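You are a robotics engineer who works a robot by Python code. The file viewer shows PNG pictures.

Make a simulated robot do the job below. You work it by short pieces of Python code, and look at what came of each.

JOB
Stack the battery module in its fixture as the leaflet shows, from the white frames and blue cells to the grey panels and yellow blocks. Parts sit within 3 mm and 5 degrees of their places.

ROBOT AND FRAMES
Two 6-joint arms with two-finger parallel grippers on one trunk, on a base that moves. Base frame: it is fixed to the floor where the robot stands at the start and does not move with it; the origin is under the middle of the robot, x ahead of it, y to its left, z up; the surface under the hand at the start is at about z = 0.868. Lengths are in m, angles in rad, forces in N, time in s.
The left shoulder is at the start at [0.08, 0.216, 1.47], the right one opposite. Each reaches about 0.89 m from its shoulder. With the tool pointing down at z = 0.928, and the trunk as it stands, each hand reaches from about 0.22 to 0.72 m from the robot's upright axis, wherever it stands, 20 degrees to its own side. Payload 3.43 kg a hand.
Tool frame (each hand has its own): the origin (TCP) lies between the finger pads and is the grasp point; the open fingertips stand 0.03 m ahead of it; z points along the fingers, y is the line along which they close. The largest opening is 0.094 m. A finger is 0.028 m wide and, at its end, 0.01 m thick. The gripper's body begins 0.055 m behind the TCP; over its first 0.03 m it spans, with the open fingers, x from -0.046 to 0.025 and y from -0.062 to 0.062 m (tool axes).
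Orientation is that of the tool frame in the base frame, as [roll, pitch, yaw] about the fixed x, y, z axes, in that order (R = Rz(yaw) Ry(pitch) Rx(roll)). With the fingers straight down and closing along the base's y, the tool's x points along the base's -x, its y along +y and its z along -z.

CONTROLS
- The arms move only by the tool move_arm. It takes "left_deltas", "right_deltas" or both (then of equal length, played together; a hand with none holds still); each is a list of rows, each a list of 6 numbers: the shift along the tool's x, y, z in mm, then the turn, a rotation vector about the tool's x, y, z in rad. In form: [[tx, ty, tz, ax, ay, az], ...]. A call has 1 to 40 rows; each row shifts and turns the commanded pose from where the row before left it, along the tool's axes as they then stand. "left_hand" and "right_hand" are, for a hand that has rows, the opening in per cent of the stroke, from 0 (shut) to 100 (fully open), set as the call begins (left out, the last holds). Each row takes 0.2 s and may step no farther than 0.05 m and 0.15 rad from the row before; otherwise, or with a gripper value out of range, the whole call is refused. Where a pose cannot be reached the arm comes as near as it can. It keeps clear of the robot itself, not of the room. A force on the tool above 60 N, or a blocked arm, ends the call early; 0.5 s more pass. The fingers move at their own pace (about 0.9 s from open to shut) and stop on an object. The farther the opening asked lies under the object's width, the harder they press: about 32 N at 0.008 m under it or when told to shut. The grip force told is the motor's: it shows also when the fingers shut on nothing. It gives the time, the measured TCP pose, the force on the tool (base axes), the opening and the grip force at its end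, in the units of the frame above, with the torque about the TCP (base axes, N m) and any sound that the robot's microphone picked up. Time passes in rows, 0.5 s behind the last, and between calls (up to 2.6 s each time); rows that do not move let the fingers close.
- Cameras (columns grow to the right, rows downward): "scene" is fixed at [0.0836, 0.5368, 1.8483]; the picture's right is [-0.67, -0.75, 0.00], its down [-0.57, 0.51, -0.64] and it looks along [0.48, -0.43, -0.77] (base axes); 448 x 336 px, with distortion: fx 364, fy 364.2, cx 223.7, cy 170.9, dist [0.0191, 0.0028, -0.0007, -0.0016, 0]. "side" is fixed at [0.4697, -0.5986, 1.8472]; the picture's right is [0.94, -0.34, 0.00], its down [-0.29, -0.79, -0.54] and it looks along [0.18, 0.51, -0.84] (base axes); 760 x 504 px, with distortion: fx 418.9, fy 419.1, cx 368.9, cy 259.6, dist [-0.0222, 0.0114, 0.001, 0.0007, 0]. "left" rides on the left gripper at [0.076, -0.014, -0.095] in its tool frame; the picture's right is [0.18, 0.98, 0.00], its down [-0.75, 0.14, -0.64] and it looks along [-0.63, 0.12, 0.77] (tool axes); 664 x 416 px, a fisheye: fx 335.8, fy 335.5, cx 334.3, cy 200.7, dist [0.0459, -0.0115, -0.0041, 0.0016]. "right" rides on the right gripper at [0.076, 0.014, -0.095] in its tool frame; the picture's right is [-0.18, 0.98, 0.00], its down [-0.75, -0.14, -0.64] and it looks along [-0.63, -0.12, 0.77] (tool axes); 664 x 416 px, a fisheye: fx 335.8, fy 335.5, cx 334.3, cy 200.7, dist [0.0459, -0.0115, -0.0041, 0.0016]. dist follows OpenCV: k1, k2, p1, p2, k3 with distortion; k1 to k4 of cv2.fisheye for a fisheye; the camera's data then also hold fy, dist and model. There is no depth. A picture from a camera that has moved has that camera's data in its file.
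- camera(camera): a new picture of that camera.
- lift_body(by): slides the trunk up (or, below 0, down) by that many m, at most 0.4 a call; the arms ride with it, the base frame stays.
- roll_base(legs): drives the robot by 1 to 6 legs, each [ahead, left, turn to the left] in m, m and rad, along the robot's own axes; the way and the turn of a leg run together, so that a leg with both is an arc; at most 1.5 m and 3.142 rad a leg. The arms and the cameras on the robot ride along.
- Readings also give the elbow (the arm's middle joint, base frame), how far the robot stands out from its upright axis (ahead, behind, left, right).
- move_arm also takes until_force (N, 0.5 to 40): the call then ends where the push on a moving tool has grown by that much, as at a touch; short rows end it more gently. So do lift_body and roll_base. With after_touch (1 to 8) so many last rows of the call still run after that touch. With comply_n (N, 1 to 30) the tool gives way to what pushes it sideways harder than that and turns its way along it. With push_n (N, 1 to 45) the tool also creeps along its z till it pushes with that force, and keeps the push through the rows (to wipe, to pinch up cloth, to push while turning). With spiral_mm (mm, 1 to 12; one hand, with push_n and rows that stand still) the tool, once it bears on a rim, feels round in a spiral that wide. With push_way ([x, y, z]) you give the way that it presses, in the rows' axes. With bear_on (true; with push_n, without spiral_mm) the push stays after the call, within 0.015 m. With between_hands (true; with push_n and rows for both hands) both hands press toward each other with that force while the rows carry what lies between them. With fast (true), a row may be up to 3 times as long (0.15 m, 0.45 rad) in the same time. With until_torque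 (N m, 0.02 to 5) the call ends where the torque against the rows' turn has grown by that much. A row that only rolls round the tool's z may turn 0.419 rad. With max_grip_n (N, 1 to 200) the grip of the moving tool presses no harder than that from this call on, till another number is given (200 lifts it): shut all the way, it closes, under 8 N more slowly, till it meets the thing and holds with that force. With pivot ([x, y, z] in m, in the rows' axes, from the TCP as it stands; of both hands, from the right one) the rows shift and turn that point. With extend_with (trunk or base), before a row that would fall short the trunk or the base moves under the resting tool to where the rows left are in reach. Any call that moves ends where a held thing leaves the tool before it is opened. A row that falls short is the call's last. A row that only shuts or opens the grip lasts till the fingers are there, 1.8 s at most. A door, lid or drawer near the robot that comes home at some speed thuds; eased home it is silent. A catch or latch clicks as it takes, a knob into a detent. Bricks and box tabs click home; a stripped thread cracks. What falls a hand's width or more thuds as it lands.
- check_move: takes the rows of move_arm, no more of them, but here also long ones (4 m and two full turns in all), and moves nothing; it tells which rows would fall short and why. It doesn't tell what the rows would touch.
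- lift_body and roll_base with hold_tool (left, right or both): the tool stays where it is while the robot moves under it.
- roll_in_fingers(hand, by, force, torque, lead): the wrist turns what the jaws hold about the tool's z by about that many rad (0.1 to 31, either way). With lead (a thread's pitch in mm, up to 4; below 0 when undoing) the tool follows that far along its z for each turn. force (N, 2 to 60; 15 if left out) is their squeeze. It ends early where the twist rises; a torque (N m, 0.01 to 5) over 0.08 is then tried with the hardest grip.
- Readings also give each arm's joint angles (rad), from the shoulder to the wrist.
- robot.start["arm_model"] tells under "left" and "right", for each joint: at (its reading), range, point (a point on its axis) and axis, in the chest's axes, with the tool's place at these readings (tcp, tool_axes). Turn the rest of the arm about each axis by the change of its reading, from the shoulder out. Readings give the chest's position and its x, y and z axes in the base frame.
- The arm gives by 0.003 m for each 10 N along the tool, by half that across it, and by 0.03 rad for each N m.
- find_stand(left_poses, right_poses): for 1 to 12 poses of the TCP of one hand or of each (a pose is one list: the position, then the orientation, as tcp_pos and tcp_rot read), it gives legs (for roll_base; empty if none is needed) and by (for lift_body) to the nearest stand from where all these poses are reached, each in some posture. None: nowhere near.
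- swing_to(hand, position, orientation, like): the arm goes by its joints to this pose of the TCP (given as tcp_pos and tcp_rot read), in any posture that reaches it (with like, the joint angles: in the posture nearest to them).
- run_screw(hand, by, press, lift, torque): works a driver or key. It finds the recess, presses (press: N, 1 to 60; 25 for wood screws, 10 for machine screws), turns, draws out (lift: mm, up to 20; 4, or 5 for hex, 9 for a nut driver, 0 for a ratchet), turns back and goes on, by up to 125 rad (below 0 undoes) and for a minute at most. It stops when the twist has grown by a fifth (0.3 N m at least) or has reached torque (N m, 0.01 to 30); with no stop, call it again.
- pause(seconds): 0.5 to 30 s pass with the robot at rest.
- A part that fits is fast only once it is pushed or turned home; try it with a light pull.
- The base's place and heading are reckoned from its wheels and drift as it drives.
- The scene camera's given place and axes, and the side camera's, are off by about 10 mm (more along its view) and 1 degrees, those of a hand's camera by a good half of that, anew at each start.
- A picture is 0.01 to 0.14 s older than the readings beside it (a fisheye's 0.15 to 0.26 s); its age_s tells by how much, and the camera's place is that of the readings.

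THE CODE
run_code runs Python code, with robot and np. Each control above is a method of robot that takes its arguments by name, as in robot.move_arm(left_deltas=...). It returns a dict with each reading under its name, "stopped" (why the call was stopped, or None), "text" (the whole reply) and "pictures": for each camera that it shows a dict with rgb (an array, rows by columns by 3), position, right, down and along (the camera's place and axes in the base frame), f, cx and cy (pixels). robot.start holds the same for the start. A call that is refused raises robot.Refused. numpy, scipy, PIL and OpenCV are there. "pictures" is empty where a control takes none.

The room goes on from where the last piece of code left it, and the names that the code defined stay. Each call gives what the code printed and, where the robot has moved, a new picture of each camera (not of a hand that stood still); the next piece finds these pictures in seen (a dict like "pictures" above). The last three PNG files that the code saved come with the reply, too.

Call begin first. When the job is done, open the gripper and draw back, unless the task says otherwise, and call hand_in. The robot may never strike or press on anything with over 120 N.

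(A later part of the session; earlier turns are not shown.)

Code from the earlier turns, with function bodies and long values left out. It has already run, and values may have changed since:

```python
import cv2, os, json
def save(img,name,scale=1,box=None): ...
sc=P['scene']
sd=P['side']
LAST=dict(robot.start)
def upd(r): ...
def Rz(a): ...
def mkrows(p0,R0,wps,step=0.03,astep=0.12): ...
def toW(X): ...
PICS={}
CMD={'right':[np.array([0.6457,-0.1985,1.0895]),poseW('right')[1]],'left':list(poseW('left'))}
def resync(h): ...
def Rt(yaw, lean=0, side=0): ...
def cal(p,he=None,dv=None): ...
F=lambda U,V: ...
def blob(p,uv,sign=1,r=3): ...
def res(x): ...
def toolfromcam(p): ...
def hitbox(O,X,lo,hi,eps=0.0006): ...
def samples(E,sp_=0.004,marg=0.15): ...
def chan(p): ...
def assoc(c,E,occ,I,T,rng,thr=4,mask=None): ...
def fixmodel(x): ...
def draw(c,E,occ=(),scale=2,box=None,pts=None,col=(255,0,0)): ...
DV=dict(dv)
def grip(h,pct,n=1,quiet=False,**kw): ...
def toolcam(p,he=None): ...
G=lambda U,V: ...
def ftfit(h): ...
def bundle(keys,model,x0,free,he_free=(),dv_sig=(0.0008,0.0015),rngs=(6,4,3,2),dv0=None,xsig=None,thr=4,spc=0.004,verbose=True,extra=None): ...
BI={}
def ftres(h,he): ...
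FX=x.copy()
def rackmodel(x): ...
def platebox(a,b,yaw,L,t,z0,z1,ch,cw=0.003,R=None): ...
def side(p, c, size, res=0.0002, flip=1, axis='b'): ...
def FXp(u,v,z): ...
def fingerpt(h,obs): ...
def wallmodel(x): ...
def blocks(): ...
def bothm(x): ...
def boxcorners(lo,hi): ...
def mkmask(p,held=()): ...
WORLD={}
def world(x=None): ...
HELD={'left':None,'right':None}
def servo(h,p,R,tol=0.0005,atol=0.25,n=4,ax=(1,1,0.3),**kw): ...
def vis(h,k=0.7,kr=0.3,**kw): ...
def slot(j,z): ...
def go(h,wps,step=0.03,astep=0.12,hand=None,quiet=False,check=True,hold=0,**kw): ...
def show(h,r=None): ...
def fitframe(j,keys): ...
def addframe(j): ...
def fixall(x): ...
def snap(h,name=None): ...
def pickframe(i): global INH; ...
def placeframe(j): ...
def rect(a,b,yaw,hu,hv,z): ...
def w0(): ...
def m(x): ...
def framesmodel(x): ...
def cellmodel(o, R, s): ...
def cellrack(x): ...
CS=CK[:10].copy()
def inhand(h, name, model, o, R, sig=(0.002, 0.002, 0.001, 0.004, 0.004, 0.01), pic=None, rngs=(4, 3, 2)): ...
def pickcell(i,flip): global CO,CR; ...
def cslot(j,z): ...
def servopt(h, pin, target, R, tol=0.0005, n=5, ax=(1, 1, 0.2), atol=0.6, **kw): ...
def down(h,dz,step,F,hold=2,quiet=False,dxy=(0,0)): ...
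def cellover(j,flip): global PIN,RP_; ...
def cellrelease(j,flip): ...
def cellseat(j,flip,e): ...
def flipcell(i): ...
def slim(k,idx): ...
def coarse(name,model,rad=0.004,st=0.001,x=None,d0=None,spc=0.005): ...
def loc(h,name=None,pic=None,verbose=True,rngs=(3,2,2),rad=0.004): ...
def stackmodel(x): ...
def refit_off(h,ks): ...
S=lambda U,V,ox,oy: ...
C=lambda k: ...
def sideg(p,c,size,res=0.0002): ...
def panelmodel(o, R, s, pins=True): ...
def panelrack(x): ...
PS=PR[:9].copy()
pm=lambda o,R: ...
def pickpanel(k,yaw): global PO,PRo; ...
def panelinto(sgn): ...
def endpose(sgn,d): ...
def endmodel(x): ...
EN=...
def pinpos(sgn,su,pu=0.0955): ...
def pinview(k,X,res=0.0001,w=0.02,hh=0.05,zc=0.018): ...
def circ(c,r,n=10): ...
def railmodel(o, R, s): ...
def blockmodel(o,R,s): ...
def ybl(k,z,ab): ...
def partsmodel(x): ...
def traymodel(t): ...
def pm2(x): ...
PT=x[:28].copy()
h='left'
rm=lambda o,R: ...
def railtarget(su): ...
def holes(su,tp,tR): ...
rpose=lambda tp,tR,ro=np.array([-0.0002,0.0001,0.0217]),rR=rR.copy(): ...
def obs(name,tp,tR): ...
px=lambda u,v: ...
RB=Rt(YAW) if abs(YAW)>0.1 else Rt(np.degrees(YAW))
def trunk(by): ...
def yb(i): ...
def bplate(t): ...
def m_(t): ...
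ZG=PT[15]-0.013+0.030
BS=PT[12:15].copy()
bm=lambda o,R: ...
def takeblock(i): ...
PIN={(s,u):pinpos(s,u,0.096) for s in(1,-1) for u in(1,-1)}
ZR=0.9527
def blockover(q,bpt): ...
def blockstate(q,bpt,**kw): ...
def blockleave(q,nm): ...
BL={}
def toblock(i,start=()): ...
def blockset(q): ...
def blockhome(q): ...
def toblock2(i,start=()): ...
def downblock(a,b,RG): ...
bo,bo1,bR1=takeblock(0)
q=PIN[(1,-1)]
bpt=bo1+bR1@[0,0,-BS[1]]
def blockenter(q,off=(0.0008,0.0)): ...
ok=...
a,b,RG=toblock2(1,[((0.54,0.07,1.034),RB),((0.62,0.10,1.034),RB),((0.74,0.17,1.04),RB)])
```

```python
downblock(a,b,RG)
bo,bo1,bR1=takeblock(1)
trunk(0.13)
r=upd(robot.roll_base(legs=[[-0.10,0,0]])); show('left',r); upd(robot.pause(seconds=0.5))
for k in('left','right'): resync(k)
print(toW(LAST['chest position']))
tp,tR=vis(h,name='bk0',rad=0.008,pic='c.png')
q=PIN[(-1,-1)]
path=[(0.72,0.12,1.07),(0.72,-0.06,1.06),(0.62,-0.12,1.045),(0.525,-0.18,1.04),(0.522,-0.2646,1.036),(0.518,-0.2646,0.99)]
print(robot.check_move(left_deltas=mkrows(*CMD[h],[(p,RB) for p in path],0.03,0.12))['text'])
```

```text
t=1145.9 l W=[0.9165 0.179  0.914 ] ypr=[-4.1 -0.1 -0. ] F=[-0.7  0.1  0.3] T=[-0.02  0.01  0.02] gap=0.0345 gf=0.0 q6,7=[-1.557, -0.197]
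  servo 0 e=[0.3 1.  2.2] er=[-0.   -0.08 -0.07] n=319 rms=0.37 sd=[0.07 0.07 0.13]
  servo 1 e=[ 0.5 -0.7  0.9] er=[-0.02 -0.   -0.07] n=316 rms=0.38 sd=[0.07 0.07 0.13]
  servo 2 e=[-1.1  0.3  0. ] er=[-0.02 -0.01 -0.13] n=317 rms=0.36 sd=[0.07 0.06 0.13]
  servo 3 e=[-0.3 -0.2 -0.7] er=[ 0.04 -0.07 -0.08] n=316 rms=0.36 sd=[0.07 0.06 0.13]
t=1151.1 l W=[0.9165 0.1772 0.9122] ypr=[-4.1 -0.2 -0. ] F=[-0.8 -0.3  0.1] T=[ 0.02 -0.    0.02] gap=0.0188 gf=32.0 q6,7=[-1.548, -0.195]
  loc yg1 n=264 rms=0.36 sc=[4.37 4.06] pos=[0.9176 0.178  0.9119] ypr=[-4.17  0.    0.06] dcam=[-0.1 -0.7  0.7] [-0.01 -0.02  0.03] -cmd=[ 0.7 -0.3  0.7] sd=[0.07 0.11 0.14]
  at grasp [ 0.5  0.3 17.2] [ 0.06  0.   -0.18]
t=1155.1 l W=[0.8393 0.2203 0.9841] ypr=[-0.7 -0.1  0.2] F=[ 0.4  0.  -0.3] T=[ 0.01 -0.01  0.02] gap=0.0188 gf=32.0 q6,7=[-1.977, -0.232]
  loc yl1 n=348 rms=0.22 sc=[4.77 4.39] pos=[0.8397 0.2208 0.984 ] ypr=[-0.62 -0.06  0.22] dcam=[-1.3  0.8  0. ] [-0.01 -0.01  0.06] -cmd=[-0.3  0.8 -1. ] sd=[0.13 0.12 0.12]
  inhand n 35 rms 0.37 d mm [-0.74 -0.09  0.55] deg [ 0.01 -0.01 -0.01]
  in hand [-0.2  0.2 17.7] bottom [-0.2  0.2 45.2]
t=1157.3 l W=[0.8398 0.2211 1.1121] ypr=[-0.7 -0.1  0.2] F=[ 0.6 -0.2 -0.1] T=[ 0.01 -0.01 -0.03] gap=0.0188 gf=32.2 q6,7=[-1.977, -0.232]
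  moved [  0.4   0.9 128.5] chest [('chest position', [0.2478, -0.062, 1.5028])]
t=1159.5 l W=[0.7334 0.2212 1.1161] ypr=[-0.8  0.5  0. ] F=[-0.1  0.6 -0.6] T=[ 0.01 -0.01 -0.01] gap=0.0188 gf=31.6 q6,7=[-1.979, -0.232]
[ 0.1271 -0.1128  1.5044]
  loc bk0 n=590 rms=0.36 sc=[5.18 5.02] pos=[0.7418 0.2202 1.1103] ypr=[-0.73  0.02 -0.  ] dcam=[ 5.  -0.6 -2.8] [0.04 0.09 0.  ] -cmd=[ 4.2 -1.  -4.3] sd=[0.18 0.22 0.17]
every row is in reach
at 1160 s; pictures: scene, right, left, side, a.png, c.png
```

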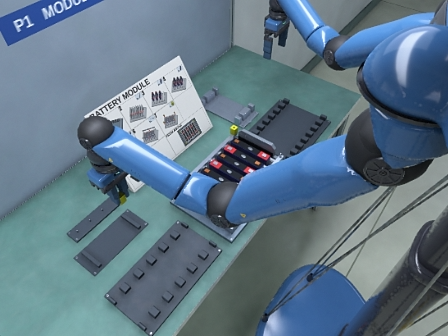

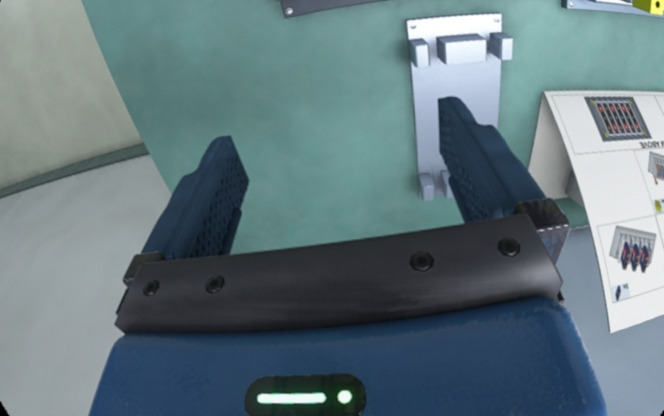

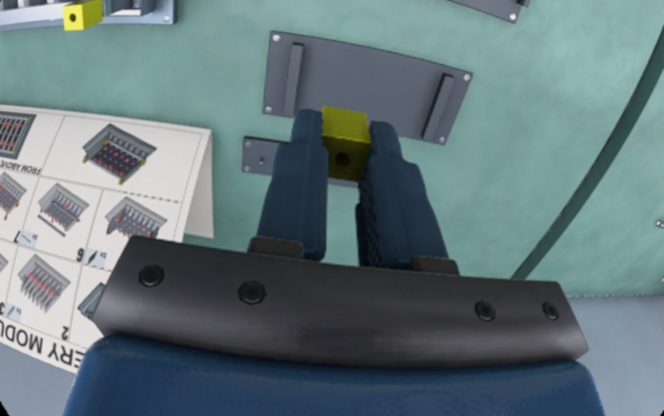

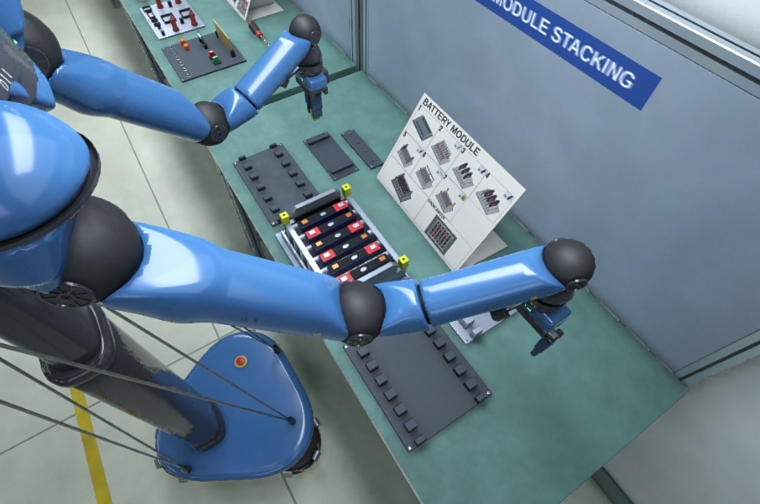

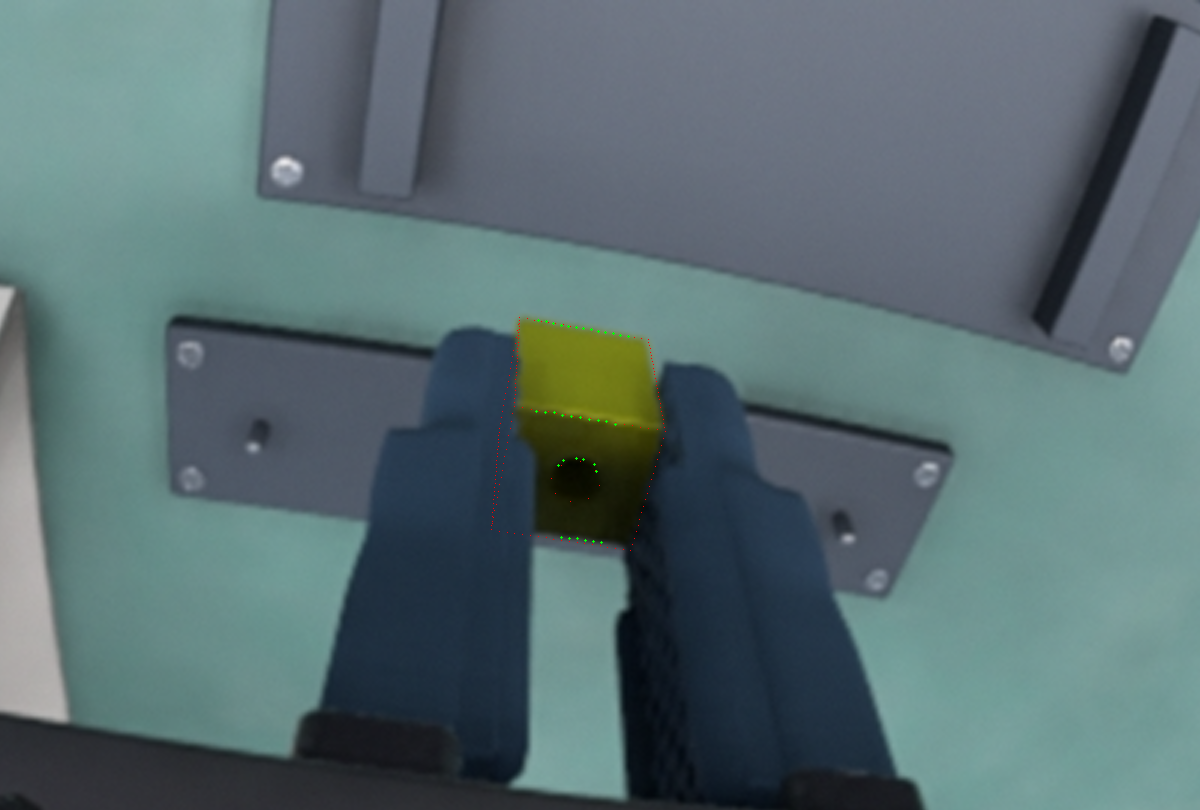

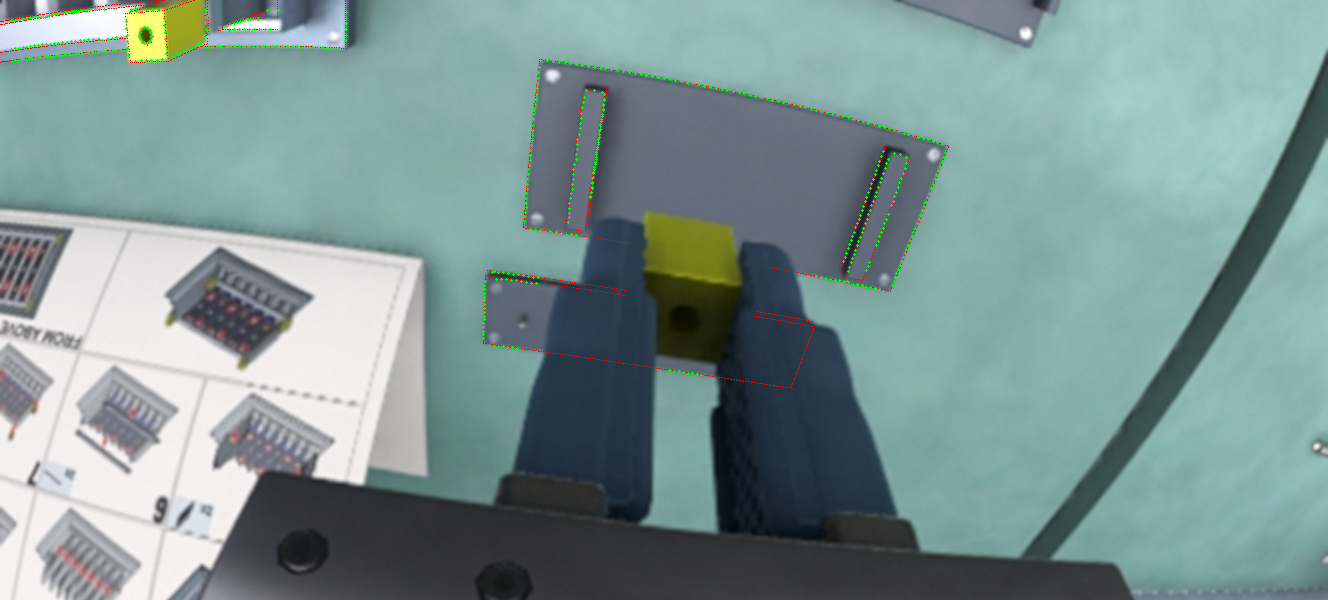

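```python
go(h,[(path[0],RB),(path[1],RB)],step=0.025,hold=3)
snap(h,'bk1'); PICS['bk1']['occ']=[(*PICS['bk1']['tool'],np.array(lo)-0.002,np.array(hi)+0.002) for lo,hi in HELD[h]]
go(h,[(path[2],RB)],step=0.025,hold=3)
snap(h,'bk2'); PICS['bk2']['occ']=[(*PICS['bk2']['tool'],np.array(lo)-0.002,np.array(hi)+0.002) for lo,hi in HELD[h]]
refit_off(h,['bk1','bk2'])
vis(h,rad=0.005)
go(h,[(path[3],RB)],step=0.02,hold=1)
go(h,[((q[0]+0.004,q[1],1.036),RB)],step=0.01,hold=3,until_force=4)
tp,tR=vis(h,name='yp3',rad=0.005,pic='c.png')
save(np.concatenate([pinview(k,q) for k in('yp3','rf3')],1),'b.png')
```

```text
t=1163.3 l W=[ 0.7197 -0.0601  1.0623] ypr=[-0.7  0.2 -0. ] F=[ 0.6 -0.1 -0.7] T=[-0.02 -0.05  0.01] gap=0.0188 gf=31.7 q6,7=[-1.852, 0.297]
t=1165.0 l W=[ 0.6176 -0.1195  1.0492] ypr=[-0.7  0.2 -0. ] F=[-0.6  0.5 -0.9] T=[-0.02  0.02  0.01] gap=0.0188 gf=32.0 q6,7=[-1.936, 0.485]
bk1 [-1. -1.  0.] [5.79 5.44]
bk2 [-2. -1.  0.] [5.86 5.03]
rms 0.37011500271656006
bk1 [-0.9 -1.8  0.3] [0.14 0.22 0.03]
bk2 [-2.7 -0.8  0.2] [-0.14 -0.23 -0.12]
off at hand [-1.8 -1.3  0.3] [ 0.   -0.01 -0.05]
  loc L377 n=1025 rms=0.39 sc=[6.27 5.33] pos=[ 0.6164 -0.1199  1.0484] ypr=[-0.75  0.18 -0.11] dcam=[-0.5  0.2 -0.1] [-0.06 -0.09 -0.04] -cmd=[-3.6  0.1  3.4] sd=[0.09 0.07 0.05]
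t=1166.8 l W=[ 0.5246 -0.1777  1.0402] ypr=[-0.8  0.2  0.1] F=[0.3 0.9 0.1] T=[-0.   -0.02  0.  ] gap=0.0188 gf=31.7 q6,7=[-1.96, 0.714]
t=1170.9 l W=[ 0.522  -0.2652  1.0377] ypr=[-0.7  0.2 -0. ] F=[-0.1 -0.3 -0.7] T=[ 0.03 -0.02  0.02] gap=0.0188 gf=32.5 q6,7=[-1.881, 0.853]
  loc yp3 n=1340 rms=0.41 sc=[6.21 6.03] pos=[ 0.5195 -0.265   1.0379] ypr=[-0.77  0.15 -0.22] dcam=[ 0.4  1.5 -0.2] [-0.14  0.02  0.  ] -cmd=[-2.5 -0.4  1.9] sd=[0.1  0.08 0.13]
at 1171 s; pictures: scene, left, side, c.png, b.png
```

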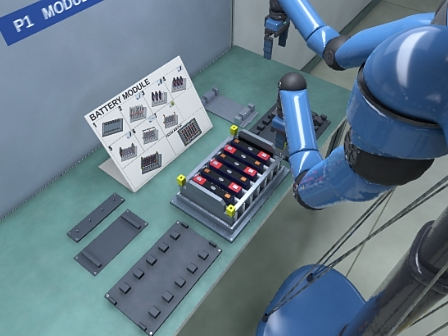

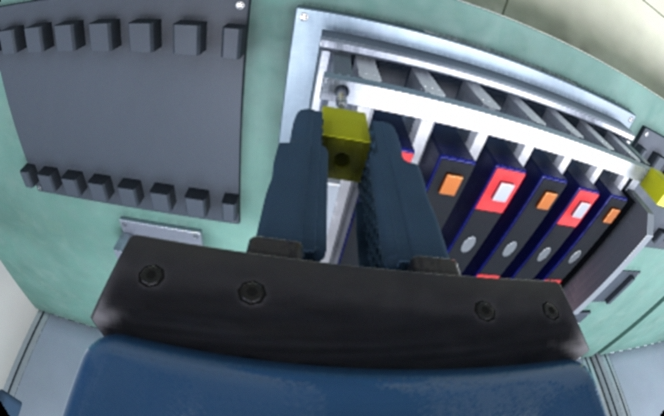

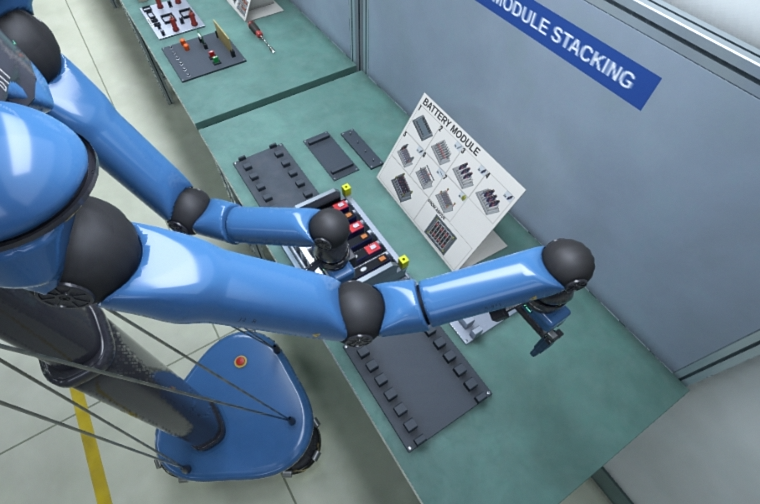

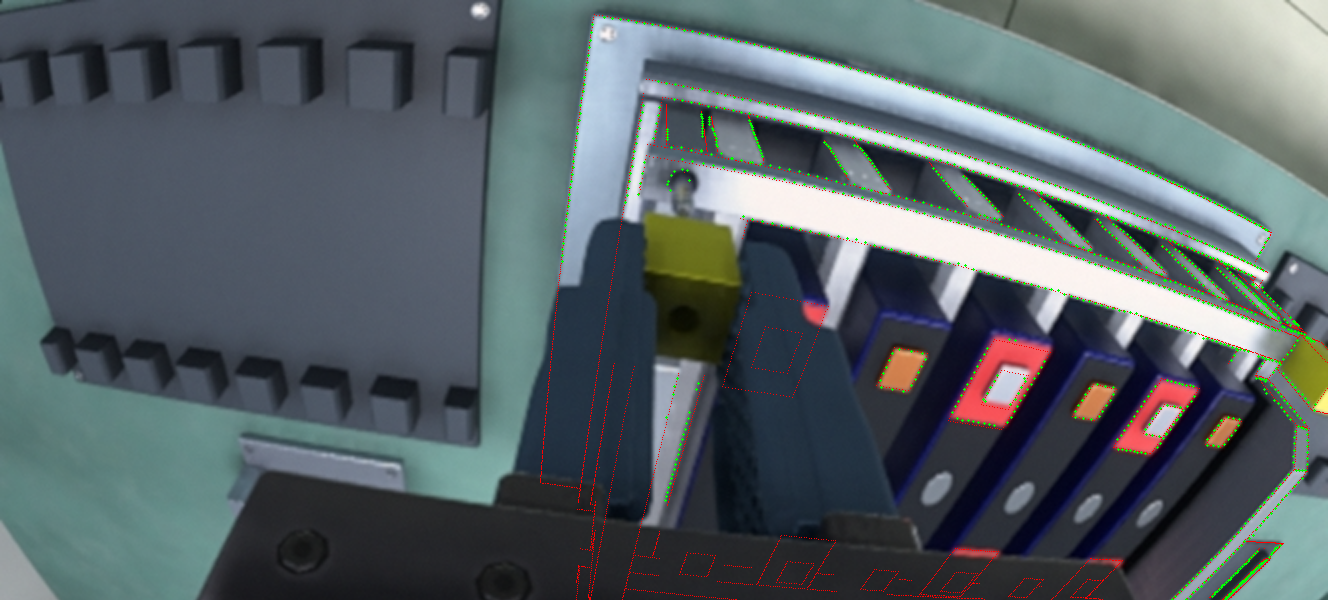

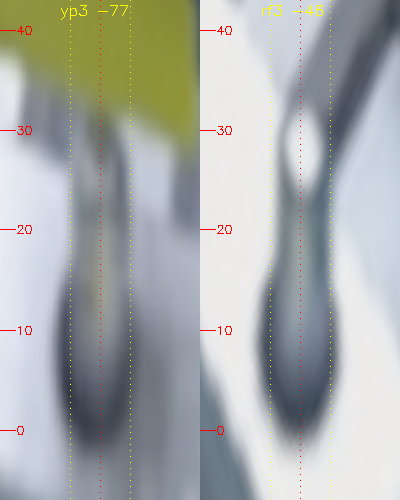

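```python
bpt=bo1+bR1@[0,0,-BS[1]]
ok=blockenter(q,off=(0.0008,-0.0001)); print(ok)
if ok:
    ok=blockhome(q); print(ok)
    if ok: BL[(-1,-1)]=blockleave(q,'yd1')
```

```text
pt 0 e=[-2.3 -0.9  2.8] er=[-0.08 -0.23  0.16] n=1281 rms=0.41 sd=[0.1  0.08 0.13] F=[0.3 0.4 0.4]
  pt 1 e=[ 1.2  0.6 -0.8] er=[-0.15 -0.18  0.16] n=1266 rms=0.41 sd=[0.09 0.08 0.12] F=[ 0.9 -0.6 -1. ]
  pt 2 e=[ 0.4 -0.2  0. ] er=[-0.16 -0.18  0.16] n=1273 rms=0.41 sd=[0.09 0.08 0.12] F=[ 0.7  0.  -0.6]
  pt 3 e=[ 0.2  0.6 -0.4] er=[-0.17 -0.18  0.16] n=1274 rms=0.41 sd=[0.09 0.08 0.12] F=[-0.2  0.4 -0.5]
  pt 4 e=[0.6 0.5 0.2] er=[-0.16 -0.16  0.21] n=1282 rms=0.41 sd=[0.09 0.08 0.13] F=[0.  0.2 0. ]
  pt 5 e=[ 0.9  0.3 -0.1] er=[-0.17 -0.16  0.2 ] n=1273 rms=0.42 sd=[0.09 0.08 0.12] F=[-0.9 -0.9  0.1]
  pt 6 e=[-0.7  0.1 -0.7] er=[-0.18 -0.15  0.17] n=1263 rms=0.41 sd=[0.09 0.08 0.13] F=[0.7 0.1 0. ]
  pt 7 e=[ 0.2 -0.9  0. ] er=[-0.19 -0.16  0.15] n=1271 rms=0.41 sd=[0.09 0.07 0.12] F=[-0.1  0.2  0.4]
t=1181.7 l W=[ 0.5191 -0.2646  1.0141] ypr=[-0.8 -0.   0. ] F=[-1.2  0.7 -0.2] T=[0.04 0.05 0.01] gap=0.0188 gf=32.7 q6,7=[-1.813, 0.855] STOP: stopped in row 13 (left hand): touch
  bottom - seat (mm) [ 0.9 -0.5 15.7] ypr [-0.75  0.08 -0.07] n 1193 F [-1.2  0.7 -0.2]
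False
at 1182 s; pictures: scene, left, side
```

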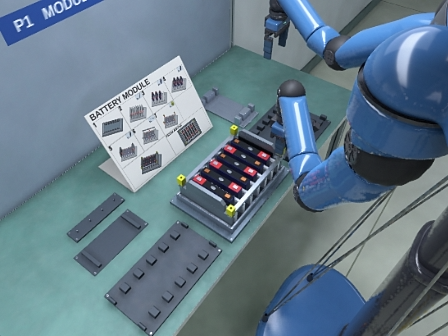

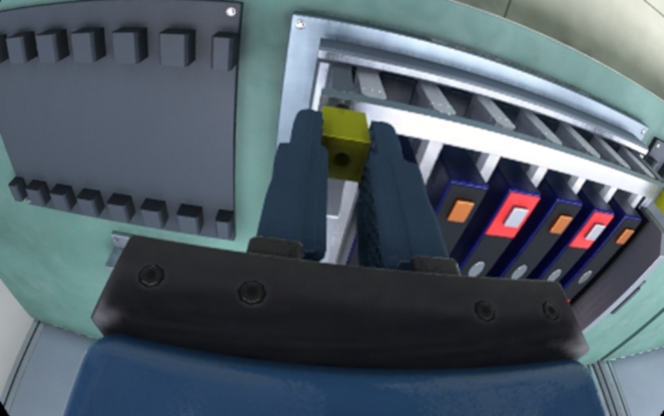

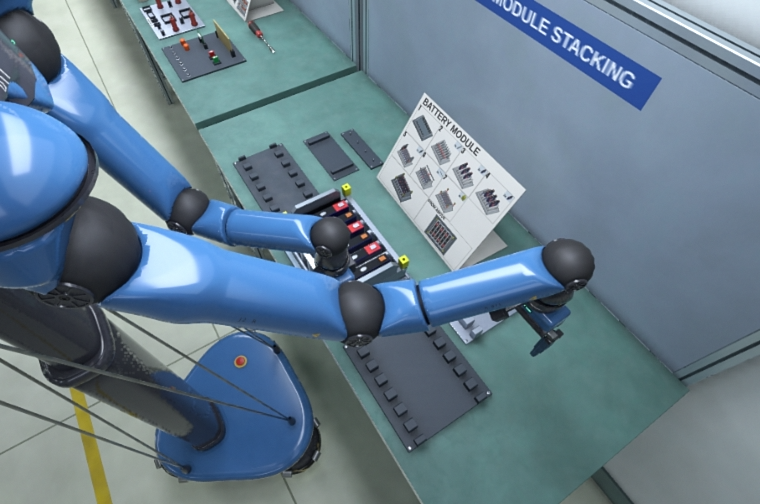

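```python
down(h,-0.001,0.0005,5,hold=2,quiet=True,dxy=(-0.0003,0.0007))
e=blockstate(q,bpt)
r=down(h,0.007,0.0007,4,hold=3)
e=blockstate(q,bpt)
if not r['stopped']:
    ok=blockhome(q); print(ok)
    if ok: BL[(-1,-1)]=blockleave(q,'yd1')
```

```text
bottom - seat (mm) [ 0.9 -0.1 16.3] ypr [-0.74  0.16 -0.11] n 1195 F [-0.1 -0.8 -0.2]
t=1185.7 l W=[ 0.52   -0.2645  1.0069] ypr=[-0.8 -0.  -0.1] F=[-1.5  1.2 -0.3] T=[0.05 0.08 0.  ] gap=0.0188 gf=31.8 q6,7=[-1.792, 0.855]
  bottom - seat (mm) [ 0.9 -0.6  8.7] ypr [-0.75  0.15  0.  ] n 1126 F [-1.5  1.2 -0.3]
t=1188.7 l W=[ 0.5186 -0.2646  0.9978] ypr=[-0.8 -0.1  0.2] F=[ 0.3 -0.1 -0.1] T=[0.02 0.07 0.01] gap=0.0188 gf=32.1 q6,7=[-1.77, 0.855] STOP: stopped in row 13 (left hand): touch | heard: snap
  bottom - seat (mm) [0.5 0.  0.4] ypr [-0.78 -0.04  0.02] n 1057 F [ 0.3 -0.1 -0.1]
True
t=1189.6 l W=[ 0.521  -0.2654  0.9979] ypr=[-0.8 -0.1  0.2] F=[-0.2 -0.1  0. ] T=[-0.   -0.01 -0.01] gap=0.0278 gf=0.2 q6,7=[-1.768, 0.855]
t=1192.2 l W=[ 0.5207 -0.2655  1.027 ] ypr=[-0.8 -0.1  0.2] F=[ 1.   0.1 -0.2] T=[-0.03  0.02 -0.01] gap=0.0278 gf=0.1 q6,7=[-1.852, 0.855]
  block - nominal: mm [ 0.3 -0.2  0.6] deg 0.3
at 1194 s; pictures: scene, left, side, a.png
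```

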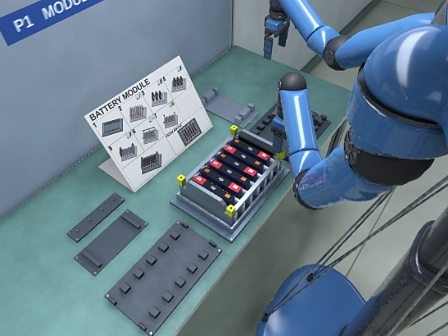

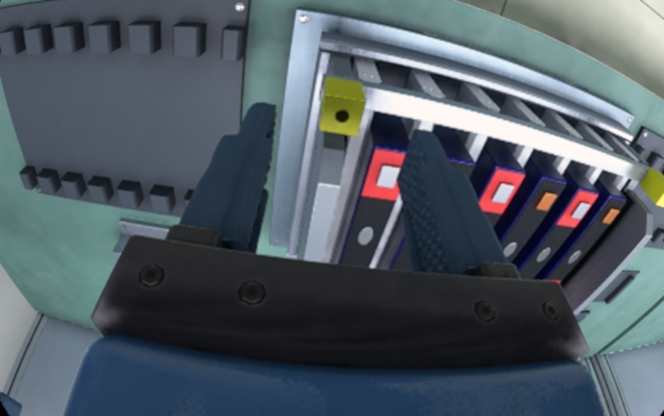

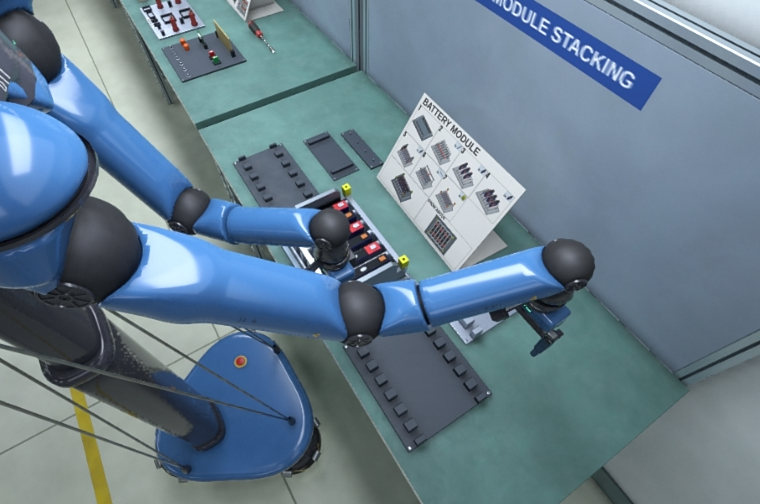

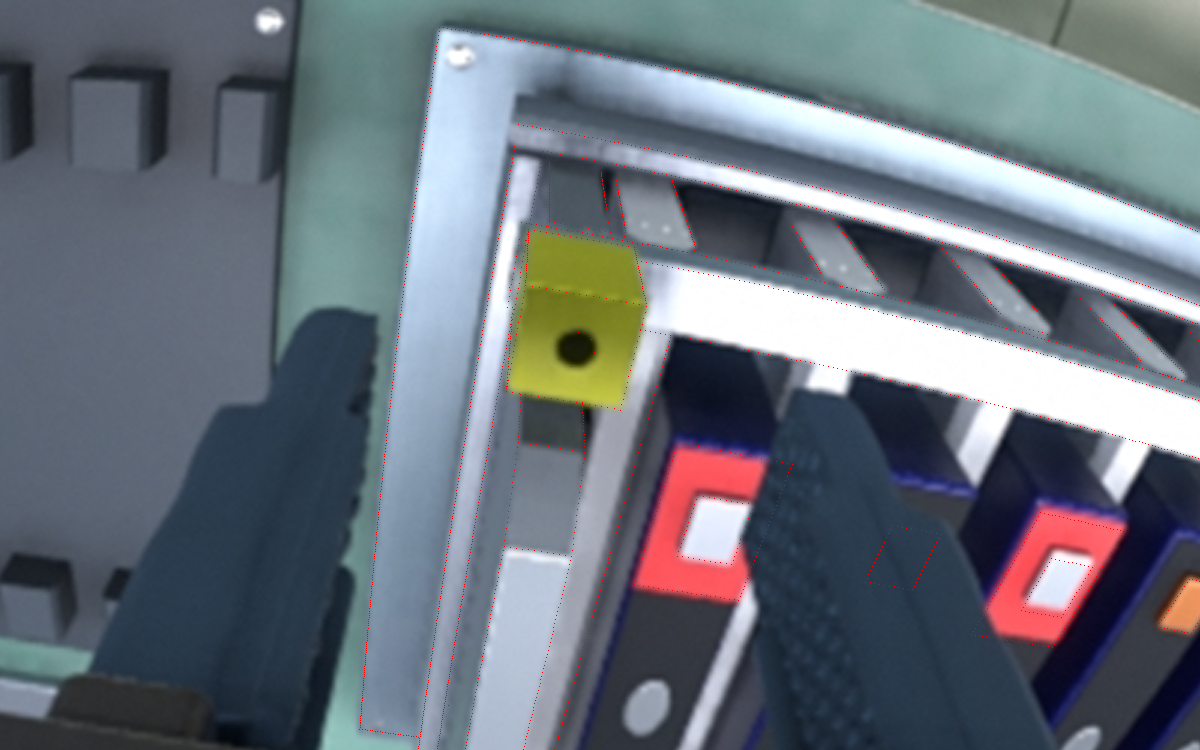

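```python
grip(h,100,2,quiet=True)
views=[((0.56,-0.20,1.05),Rt(0)),((0.66,-0.22,1.08),Rt(0)),((0.70,-0.12,1.10),Rt(0)),((0.69,0.0,1.08),Rt(0)),((0.57,-0.03,1.04),Rt(0)),((0.62,-0.03,1.05),Rt(-90)),((0.63,-0.19,1.08),Rt(-90)),((0.64,-0.2,1.08),Rt(-20)),((0.63,-0.22,1.07),Rt(70)),((0.62,-0.08,1.06),Rt(80))]
FK=[]
for i,(p,R) in enumerate(views):
    try:
        go(h,[(p,R)],step=0.03,hold=3,quiet=True)
    except RuntimeError: continue
    vis(h,name='fin%d'%i,rad=0.005); FK.append('fin%d'%i)
ims=[PICS[k]['rgb'][:280] for k in FK]
while len(ims)%2: ims.append(ims[0]*0)
save(np.concatenate([np.concatenate(ims[i:i+2],1) for i in range(0,len(ims),2)],0),'a.png')
```

```text
loc fin0 n=1450 rms=0.43 sc=[6.03 5.49] pos=[ 0.5605 -0.2016  1.0487] ypr=[-0.26 -0.13 -0.07] dcam=[ 0.2  2.  -0.7] [-0.13 -0.01 -0.05] -cmd=[ 0.5 -1.6 -1.3] sd=[0.07 0.06 0.08]
  loc fin1 n=1131 rms=0.42 sc=[5.96 5.61] pos=[ 0.6629 -0.2196  1.08  ] ypr=[-0.2  -0.3   0.08] dcam=[ 1.6 -1.2  0.2] [-0.12  0.13  0.09] -cmd=[2.9 0.4 0. ] sd=[0.12 0.07 0.11]
  loc fin2 n=1187 rms=0.38 sc=[6.63 6.17] pos=[ 0.6995 -0.1192  1.1015] ypr=[-0.15 -0.22 -0.04] dcam=[ 0.7  0.7 -0.8] [-0.12  0.07  0.  ] -cmd=[-0.5  0.8  1.5] sd=[0.11 0.09 0.1 ]
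  loc fin3 n=951 rms=0.39 sc=[5.81 5.48] pos=[0.688  0.0004 1.0779] ypr=[ 0.16  0.09 -0.06] dcam=[ 0.5  1.6 -0.8] [-0.16  0.04  0.03] -cmd=[-2.   0.4 -2.1] sd=[0.11 0.07 0.1 ]
  loc fin4 n=878 rms=0.45 sc=[6.03 5.32] pos=[ 0.5679 -0.0292  1.0418] ypr=[0.16 0.15 0.13] dcam=[-1.3 -0.5  0.1] [ 0.04 -0.1   0.  ] -cmd=[-2.1  0.8  1.8] sd=[0.07 0.07 0.09]
  loc fin5 n=703 rms=0.43 sc=[6.32 5.87] pos=[ 0.6214 -0.032   1.0499] ypr=[-89.8    0.13   0.01] dcam=[0.1 0.3 0.4] [ 0.04 -0.02  0.  ] -cmd=[ 1.4 -2.  -0.1] sd=[0.1  0.07 0.09]
  loc fin6 n=513 rms=0.39 sc=[6.33 5.94] pos=[ 0.6307 -0.1904  1.0796] ypr=[-89.88   0.08   0.1 ] dcam=[ 2.  -0.4 -0.9] [ 0.03 -0.04  0.  ] -cmd=[ 0.7 -0.4 -0.4] sd=[0.13 0.13 0.12]
  loc fin7 n=1187 rms=0.40 sc=[5.92 5.57] pos=[ 0.6417 -0.199   1.0787] ypr=[-20.14  -0.09   0.08] dcam=[-0.5 -1.1  0. ] [-0.15  0.1   0.05] -cmd=[ 1.7  1.  -1.3] sd=[0.11 0.09 0.11]
  loc fin8 n=752 rms=0.45 sc=[6.2  5.74] pos=[ 0.6297 -0.2203  1.0697] ypr=[69.78 -0.03 -0.01] dcam=[ 0.4 -1.1 -0.1] [-0.06  0.01 -0.01] -cmd=[-0.3 -0.3 -0.3] sd=[0.13 0.08 0.11]
  loc fin9 n=541 rms=0.43 sc=[6.21 5.87] pos=[ 0.6204 -0.0785  1.0606] ypr=[80.1  -0.18 -0.08] dcam=[-0.6  0.3 -0.4] [-0.06 -0.    0.08] -cmd=[0.4 1.5 0.6] sd=[0.1  0.12 0.11]
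at 1216 s; pictures: scene, left, side, a.png
```

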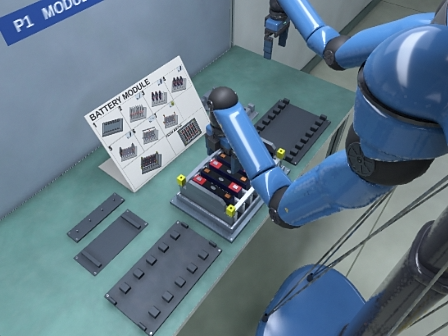

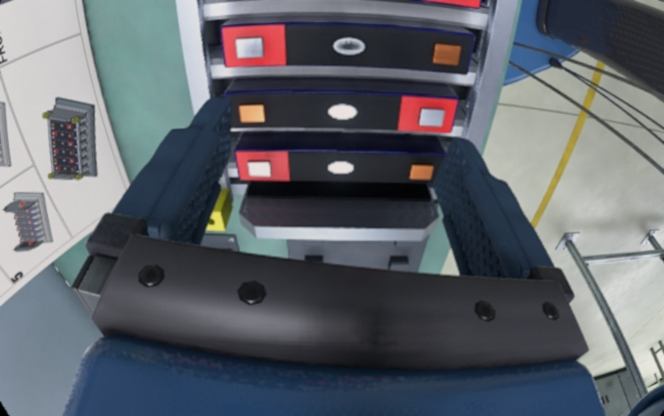

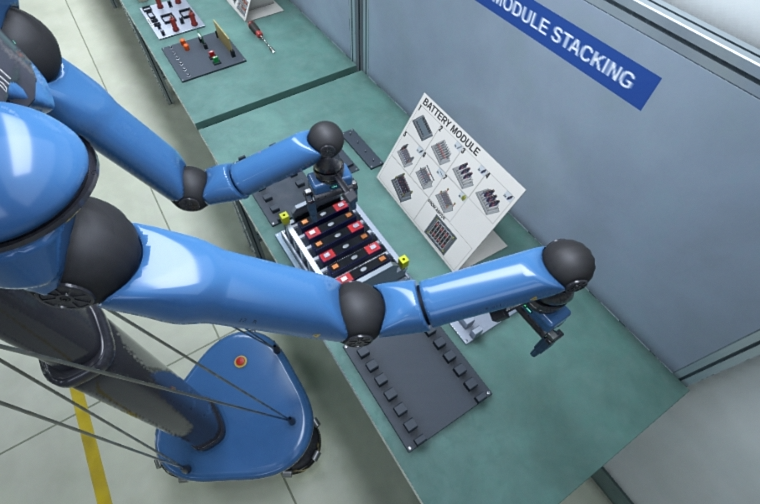

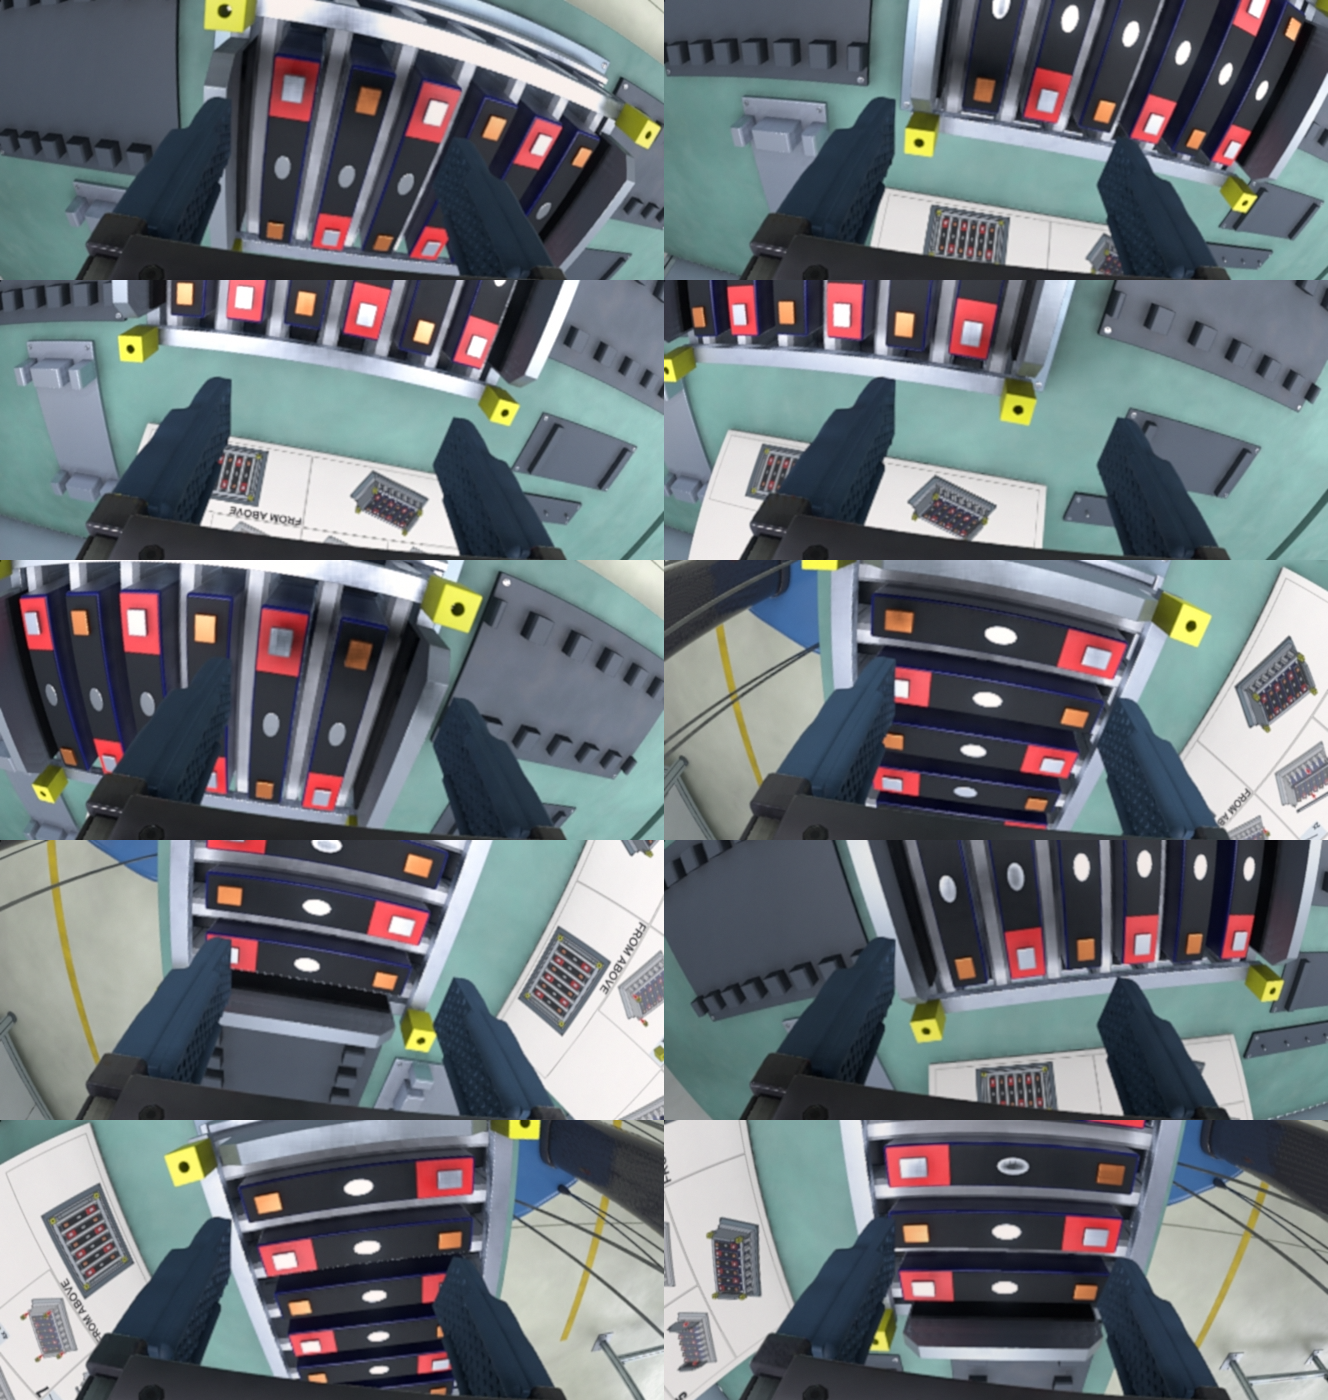

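```python
W0=dict(WORLD)
corners=[(1,1),(-1,1),(1,-1),(-1,-1)]
drop=[k for k in WORLD if k.startswith('byd') or k in('railF','railN','endL','endR') or (k[0]=='c' and len(k)==2)]
base={k:v for k,v in WORLD.items() if k not in drop}
Eb=np.concatenate([v[0] for v in base.values() if len(v[0])]); ob=[o for v in base.values() for o in v[1]]
def finm(x):
    E=[Eb]; occ=list(ob)
    def add(m): E.append(m[0]); occ.extend(m[1])
    for i,(s,u) in enumerate(corners):
        d=x[4*i:4*i+4]; add(blockmodel(FXp(u*0.096,s*0.1414,ZR+BS[1])+d[:3],Rz(FX[2]+d[3]),BS))
    for i,u in enumerate((1,-1)):
        d=x[16+4*i:20+4*i]; add(railmodel(FXp(u*0.096,0,ZR)+d[:3],Rz(FX[2]+d[3]),PT[:5]))
    for i,s in enumerate((1,-1)): add(panelmodel(*endpose(s,x[24+5*i:29+5*i]),PS))
    for j in range(6):
        d=x[34+4*j:38+4*j]; e,o=cellmodel(cslot(j,FX[3]+CS[2])+d[:3],Rz(FX[2]+d[3]+(np.pi if j%2 else 0)),CS); add((e[:12],o))
    return np.concatenate(E),occ
x0=np.zeros(58); x0[24:34]=EN
ks=FK+['yd1']
x,_,dv,A_=bundle(ks,finm,x0,range(58),rngs=(3,2,2),dv0={k:DV[k] for k in ks},spc=0.003,verbose=False,xsig=np.r_[[.003,.003,.003,.1]*6,[.003,.003,.003,.03,.03]*2,[.003,.003,.003,.03]*6])
print('rms',BI['rms'])
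f=lambda d:'%s mm  %s deg'%((d[:3]*1000).round(1),np.degrees(d[3:]).round(1))
for i,c_ in enumerate(corners): print('block',c_,f(x[4*i:4*i+4]))
for i in range(2): print('rail',i,f(x[16+4*i:20+4*i]))
for i in range(2): print('panel',i,f(x[24+5*i:29+5*i]))
for j in range(6): print('cell',j,f(x[34+4*j:38+4*j]))
E,occ=finm(x)
save(draw(cal(PICS['fin0'],None,dv['fin0']),E,occ,2,(0,0,664,280)),'a.png')
```

```text
rms 0.3423455772810422
block (1, 1) [0.3 0.3 0.9] mm  [-0.6] deg
block (-1, 1) [ 0.5 -0.1  1.1] mm  [0.8] deg
block (1, -1) [-0.   0.8  0.6] mm  [-2.] deg
block (-1, -1) [ 0.1 -0.5  1.1] mm  [0.6] deg
rail 0 [-0.3 -0.3 -0.6] mm  [0.] deg
rail 1 [ 0.  -1.  -0.2] mm  [-0.3] deg
panel 0 [0.2 0.4 0.3] mm  [-0.  -0.2] deg
panel 1 [ 0.4 -0.4  0.4] mm  [0.  0.1] deg
cell 0 [ 0.5  0.2 -0.4] mm  [0.1] deg
cell 1 [ 1.2 -0.4 -0.4] mm  [0.1] deg
cell 2 [-1.1 -0.5 -0.3] mm  [0.1] deg
cell 3 [-1.  -0.2 -0.3] mm  [0.2] deg
cell 4 [ 0.6  0.4 -0.4] mm  [0.] deg
cell 5 [ 1.5 -0.7 -0.5] mm  [0.] deg
at 1216 s; pictures: a.png
```

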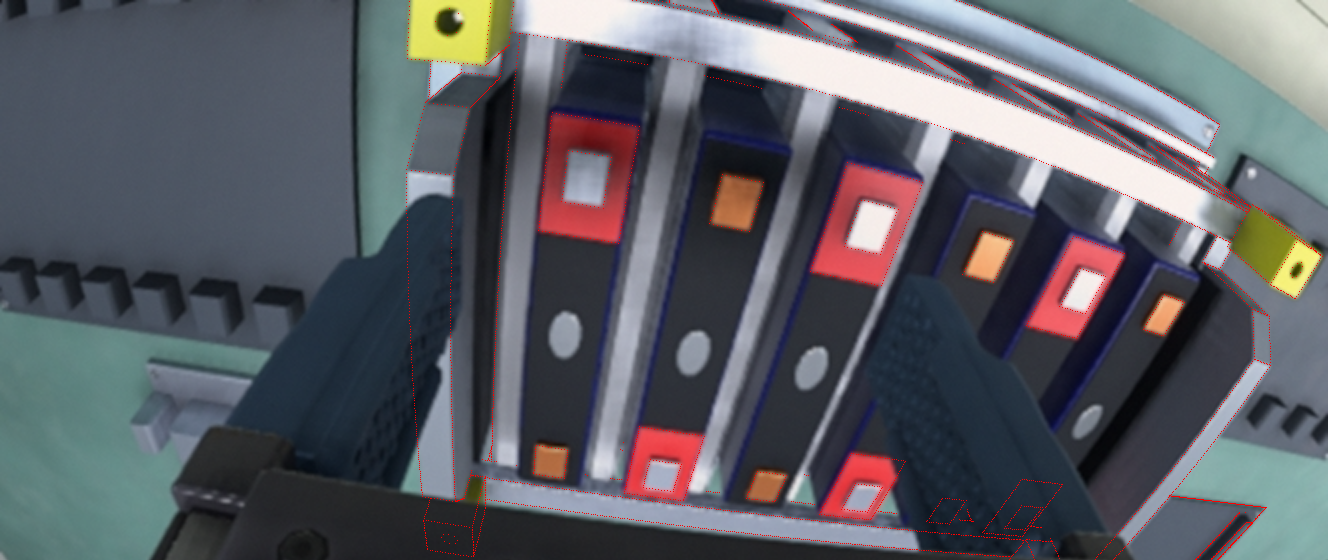

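```python
go(h,[((0.68,0.0,1.08),Rt(40)),((0.70,0.15,1.10),Rt(0)),((0.70,0.30,1.13),Rt(0))],step=0.03,hold=2)
r=upd(robot.lift_body(by=0.0)) if False else None
r=upd(robot.roll_base(legs=[[-0.12,0,0]])); show('left',r); show('right',r)
r=upd(robot.pause(seconds=2)); print(r['text'][-300:])
sc=robot.camera(camera='scene')['pictures']['scene']['rgb']; sd=robot.camera(camera='side')['pictures']['side']['rgb']
a_=cv2.resize(sc[100:260,150:310],(640,640),interpolation=cv2.INTER_CUBIC); b_=cv2.resize(sd[170:345,260:435],(640,640),interpolation=cv2.INTER_CUBIC)
lt=cv2.resize(PICS['leaftop']['rgb'][20:200,220:420][::-1,::-1],(640,640),interpolation=cv2.INTER_CUBIC)
save(np.concatenate([a_,b_,lt],1),'a.png')
```

```text
NOT MOVED: left hand would fall short: row 9, 10, 12, 13, 14, 15, 16, 17, 18 (row 9: joint 5 at its end (1 is at the shoulder); short by 0.026 m and 0.122 rad; no clear posture reaches the last pose from here; it does with the base -0.071 m ahead and 0.071 to the left; it does with the tool turned by [0.262, 0.052, 0.0] rad about the base axes; with extend_with the robot looks for a place from which the rows are in reach)
Traceback (most recent call last):
  File "code117", line 1, in <module>
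    go(h,[((0.68,0.0,1.08),Rt(40)),((0.70,0.15,1.10),Rt(0)),((0.70,0.30,1.13),Rt(0))],step=0.03,hold=2)
    ~~^^^^^^^^^^^^^^^^^^^^^^^^^^^^^^^^^^^^^^^^^^^^^^^^^^^^^^^^^^^^^^^^^^^^^^^^^^^^^^^^^^^^^^^^^^^^^^^^^
  File "code28", line 8, in go
    print('NOT MOVED:',c['text']); raise RuntimeError('reach')
                                   ^^^^^^^^^^^^^^^^^^^^^^^^^^^
RuntimeError: reach
at 1216 s; pictures: scene, side
```

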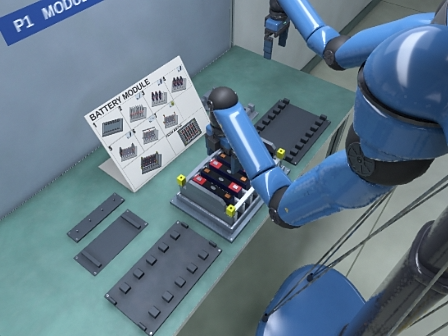

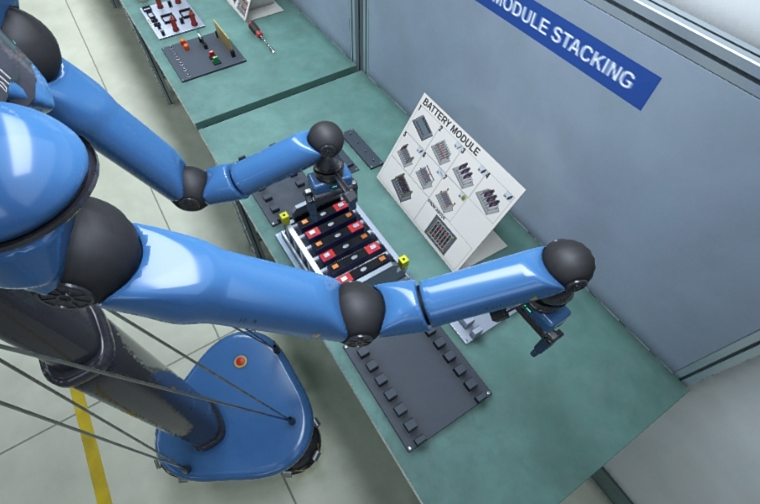

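```python
go(h,[((0.68,0.0,1.07),Rt(40)),((0.71,0.15,1.075),Rt(0)),((0.735,0.32,1.11),Rt(0))],step=0.03,hold=2)
r=upd(robot.roll_base(legs=[[-0.12,0,0]])); show('left',r); show('right',r)
r=upd(robot.pause(seconds=2)); show('left',r)
sc=robot.camera(camera='scene')['pictures']['scene']['rgb']; sd=robot.camera(camera='side')['pictures']['side']['rgb']
a_=cv2.resize(sc[100:260,150:310],(640,640),interpolation=cv2.INTER_CUBIC); b_=cv2.resize(sd[170:345,260:435],(640,640),interpolation=cv2.INTER_CUBIC)
lt=cv2.resize(np.ascontiguousarray(PICS['leaftop']['rgb'][20:200,220:420][::-1,::-1]),(640,640),interpolation=cv2.INTER_CUBIC)
save(np.concatenate([a_,b_,lt],1),'a.png')
```

```text
t=1220.7 l W=[0.7332 0.3208 1.1094] ypr=[ 0.1 -0.1  0. ] F=[-0.6  0.3  0.2] T=[-0.   -0.01  0.01] gap=0.0937 gf=0.1 q6,7=[-1.911, -0.391]
t=1222.5 l W=[0.6094 0.3224 1.1118] ypr=[ 0.5  0.2 -0.1] F=[-0.2 -0.3  0.3] T=[-0.02 -0.01  0.02] gap=0.0937 gf=0.0 q6,7=[-1.911, -0.391]
t=1222.5 r W=[ 0.6252 -0.575   1.1419] ypr=[-0.  -0.  -0.2] F=[-0.2 -0.1  0.1] T=[-0.02 -0.01 -0.03] gap=0.0936 gf=0.1 q6,7=[-1.916, -0.429]
t=1224.5 l W=[0.6129 0.3228 1.1098] ypr=[ 0.5 -0.1 -0. ] F=[-0.2 -0.1 -0.6] T=[0.01 0.04 0.  ] gap=0.0937 gf=0.1 q6,7=[-1.911, -0.391]
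at 1224 s; pictures: scene, right, left, side, a.png
```

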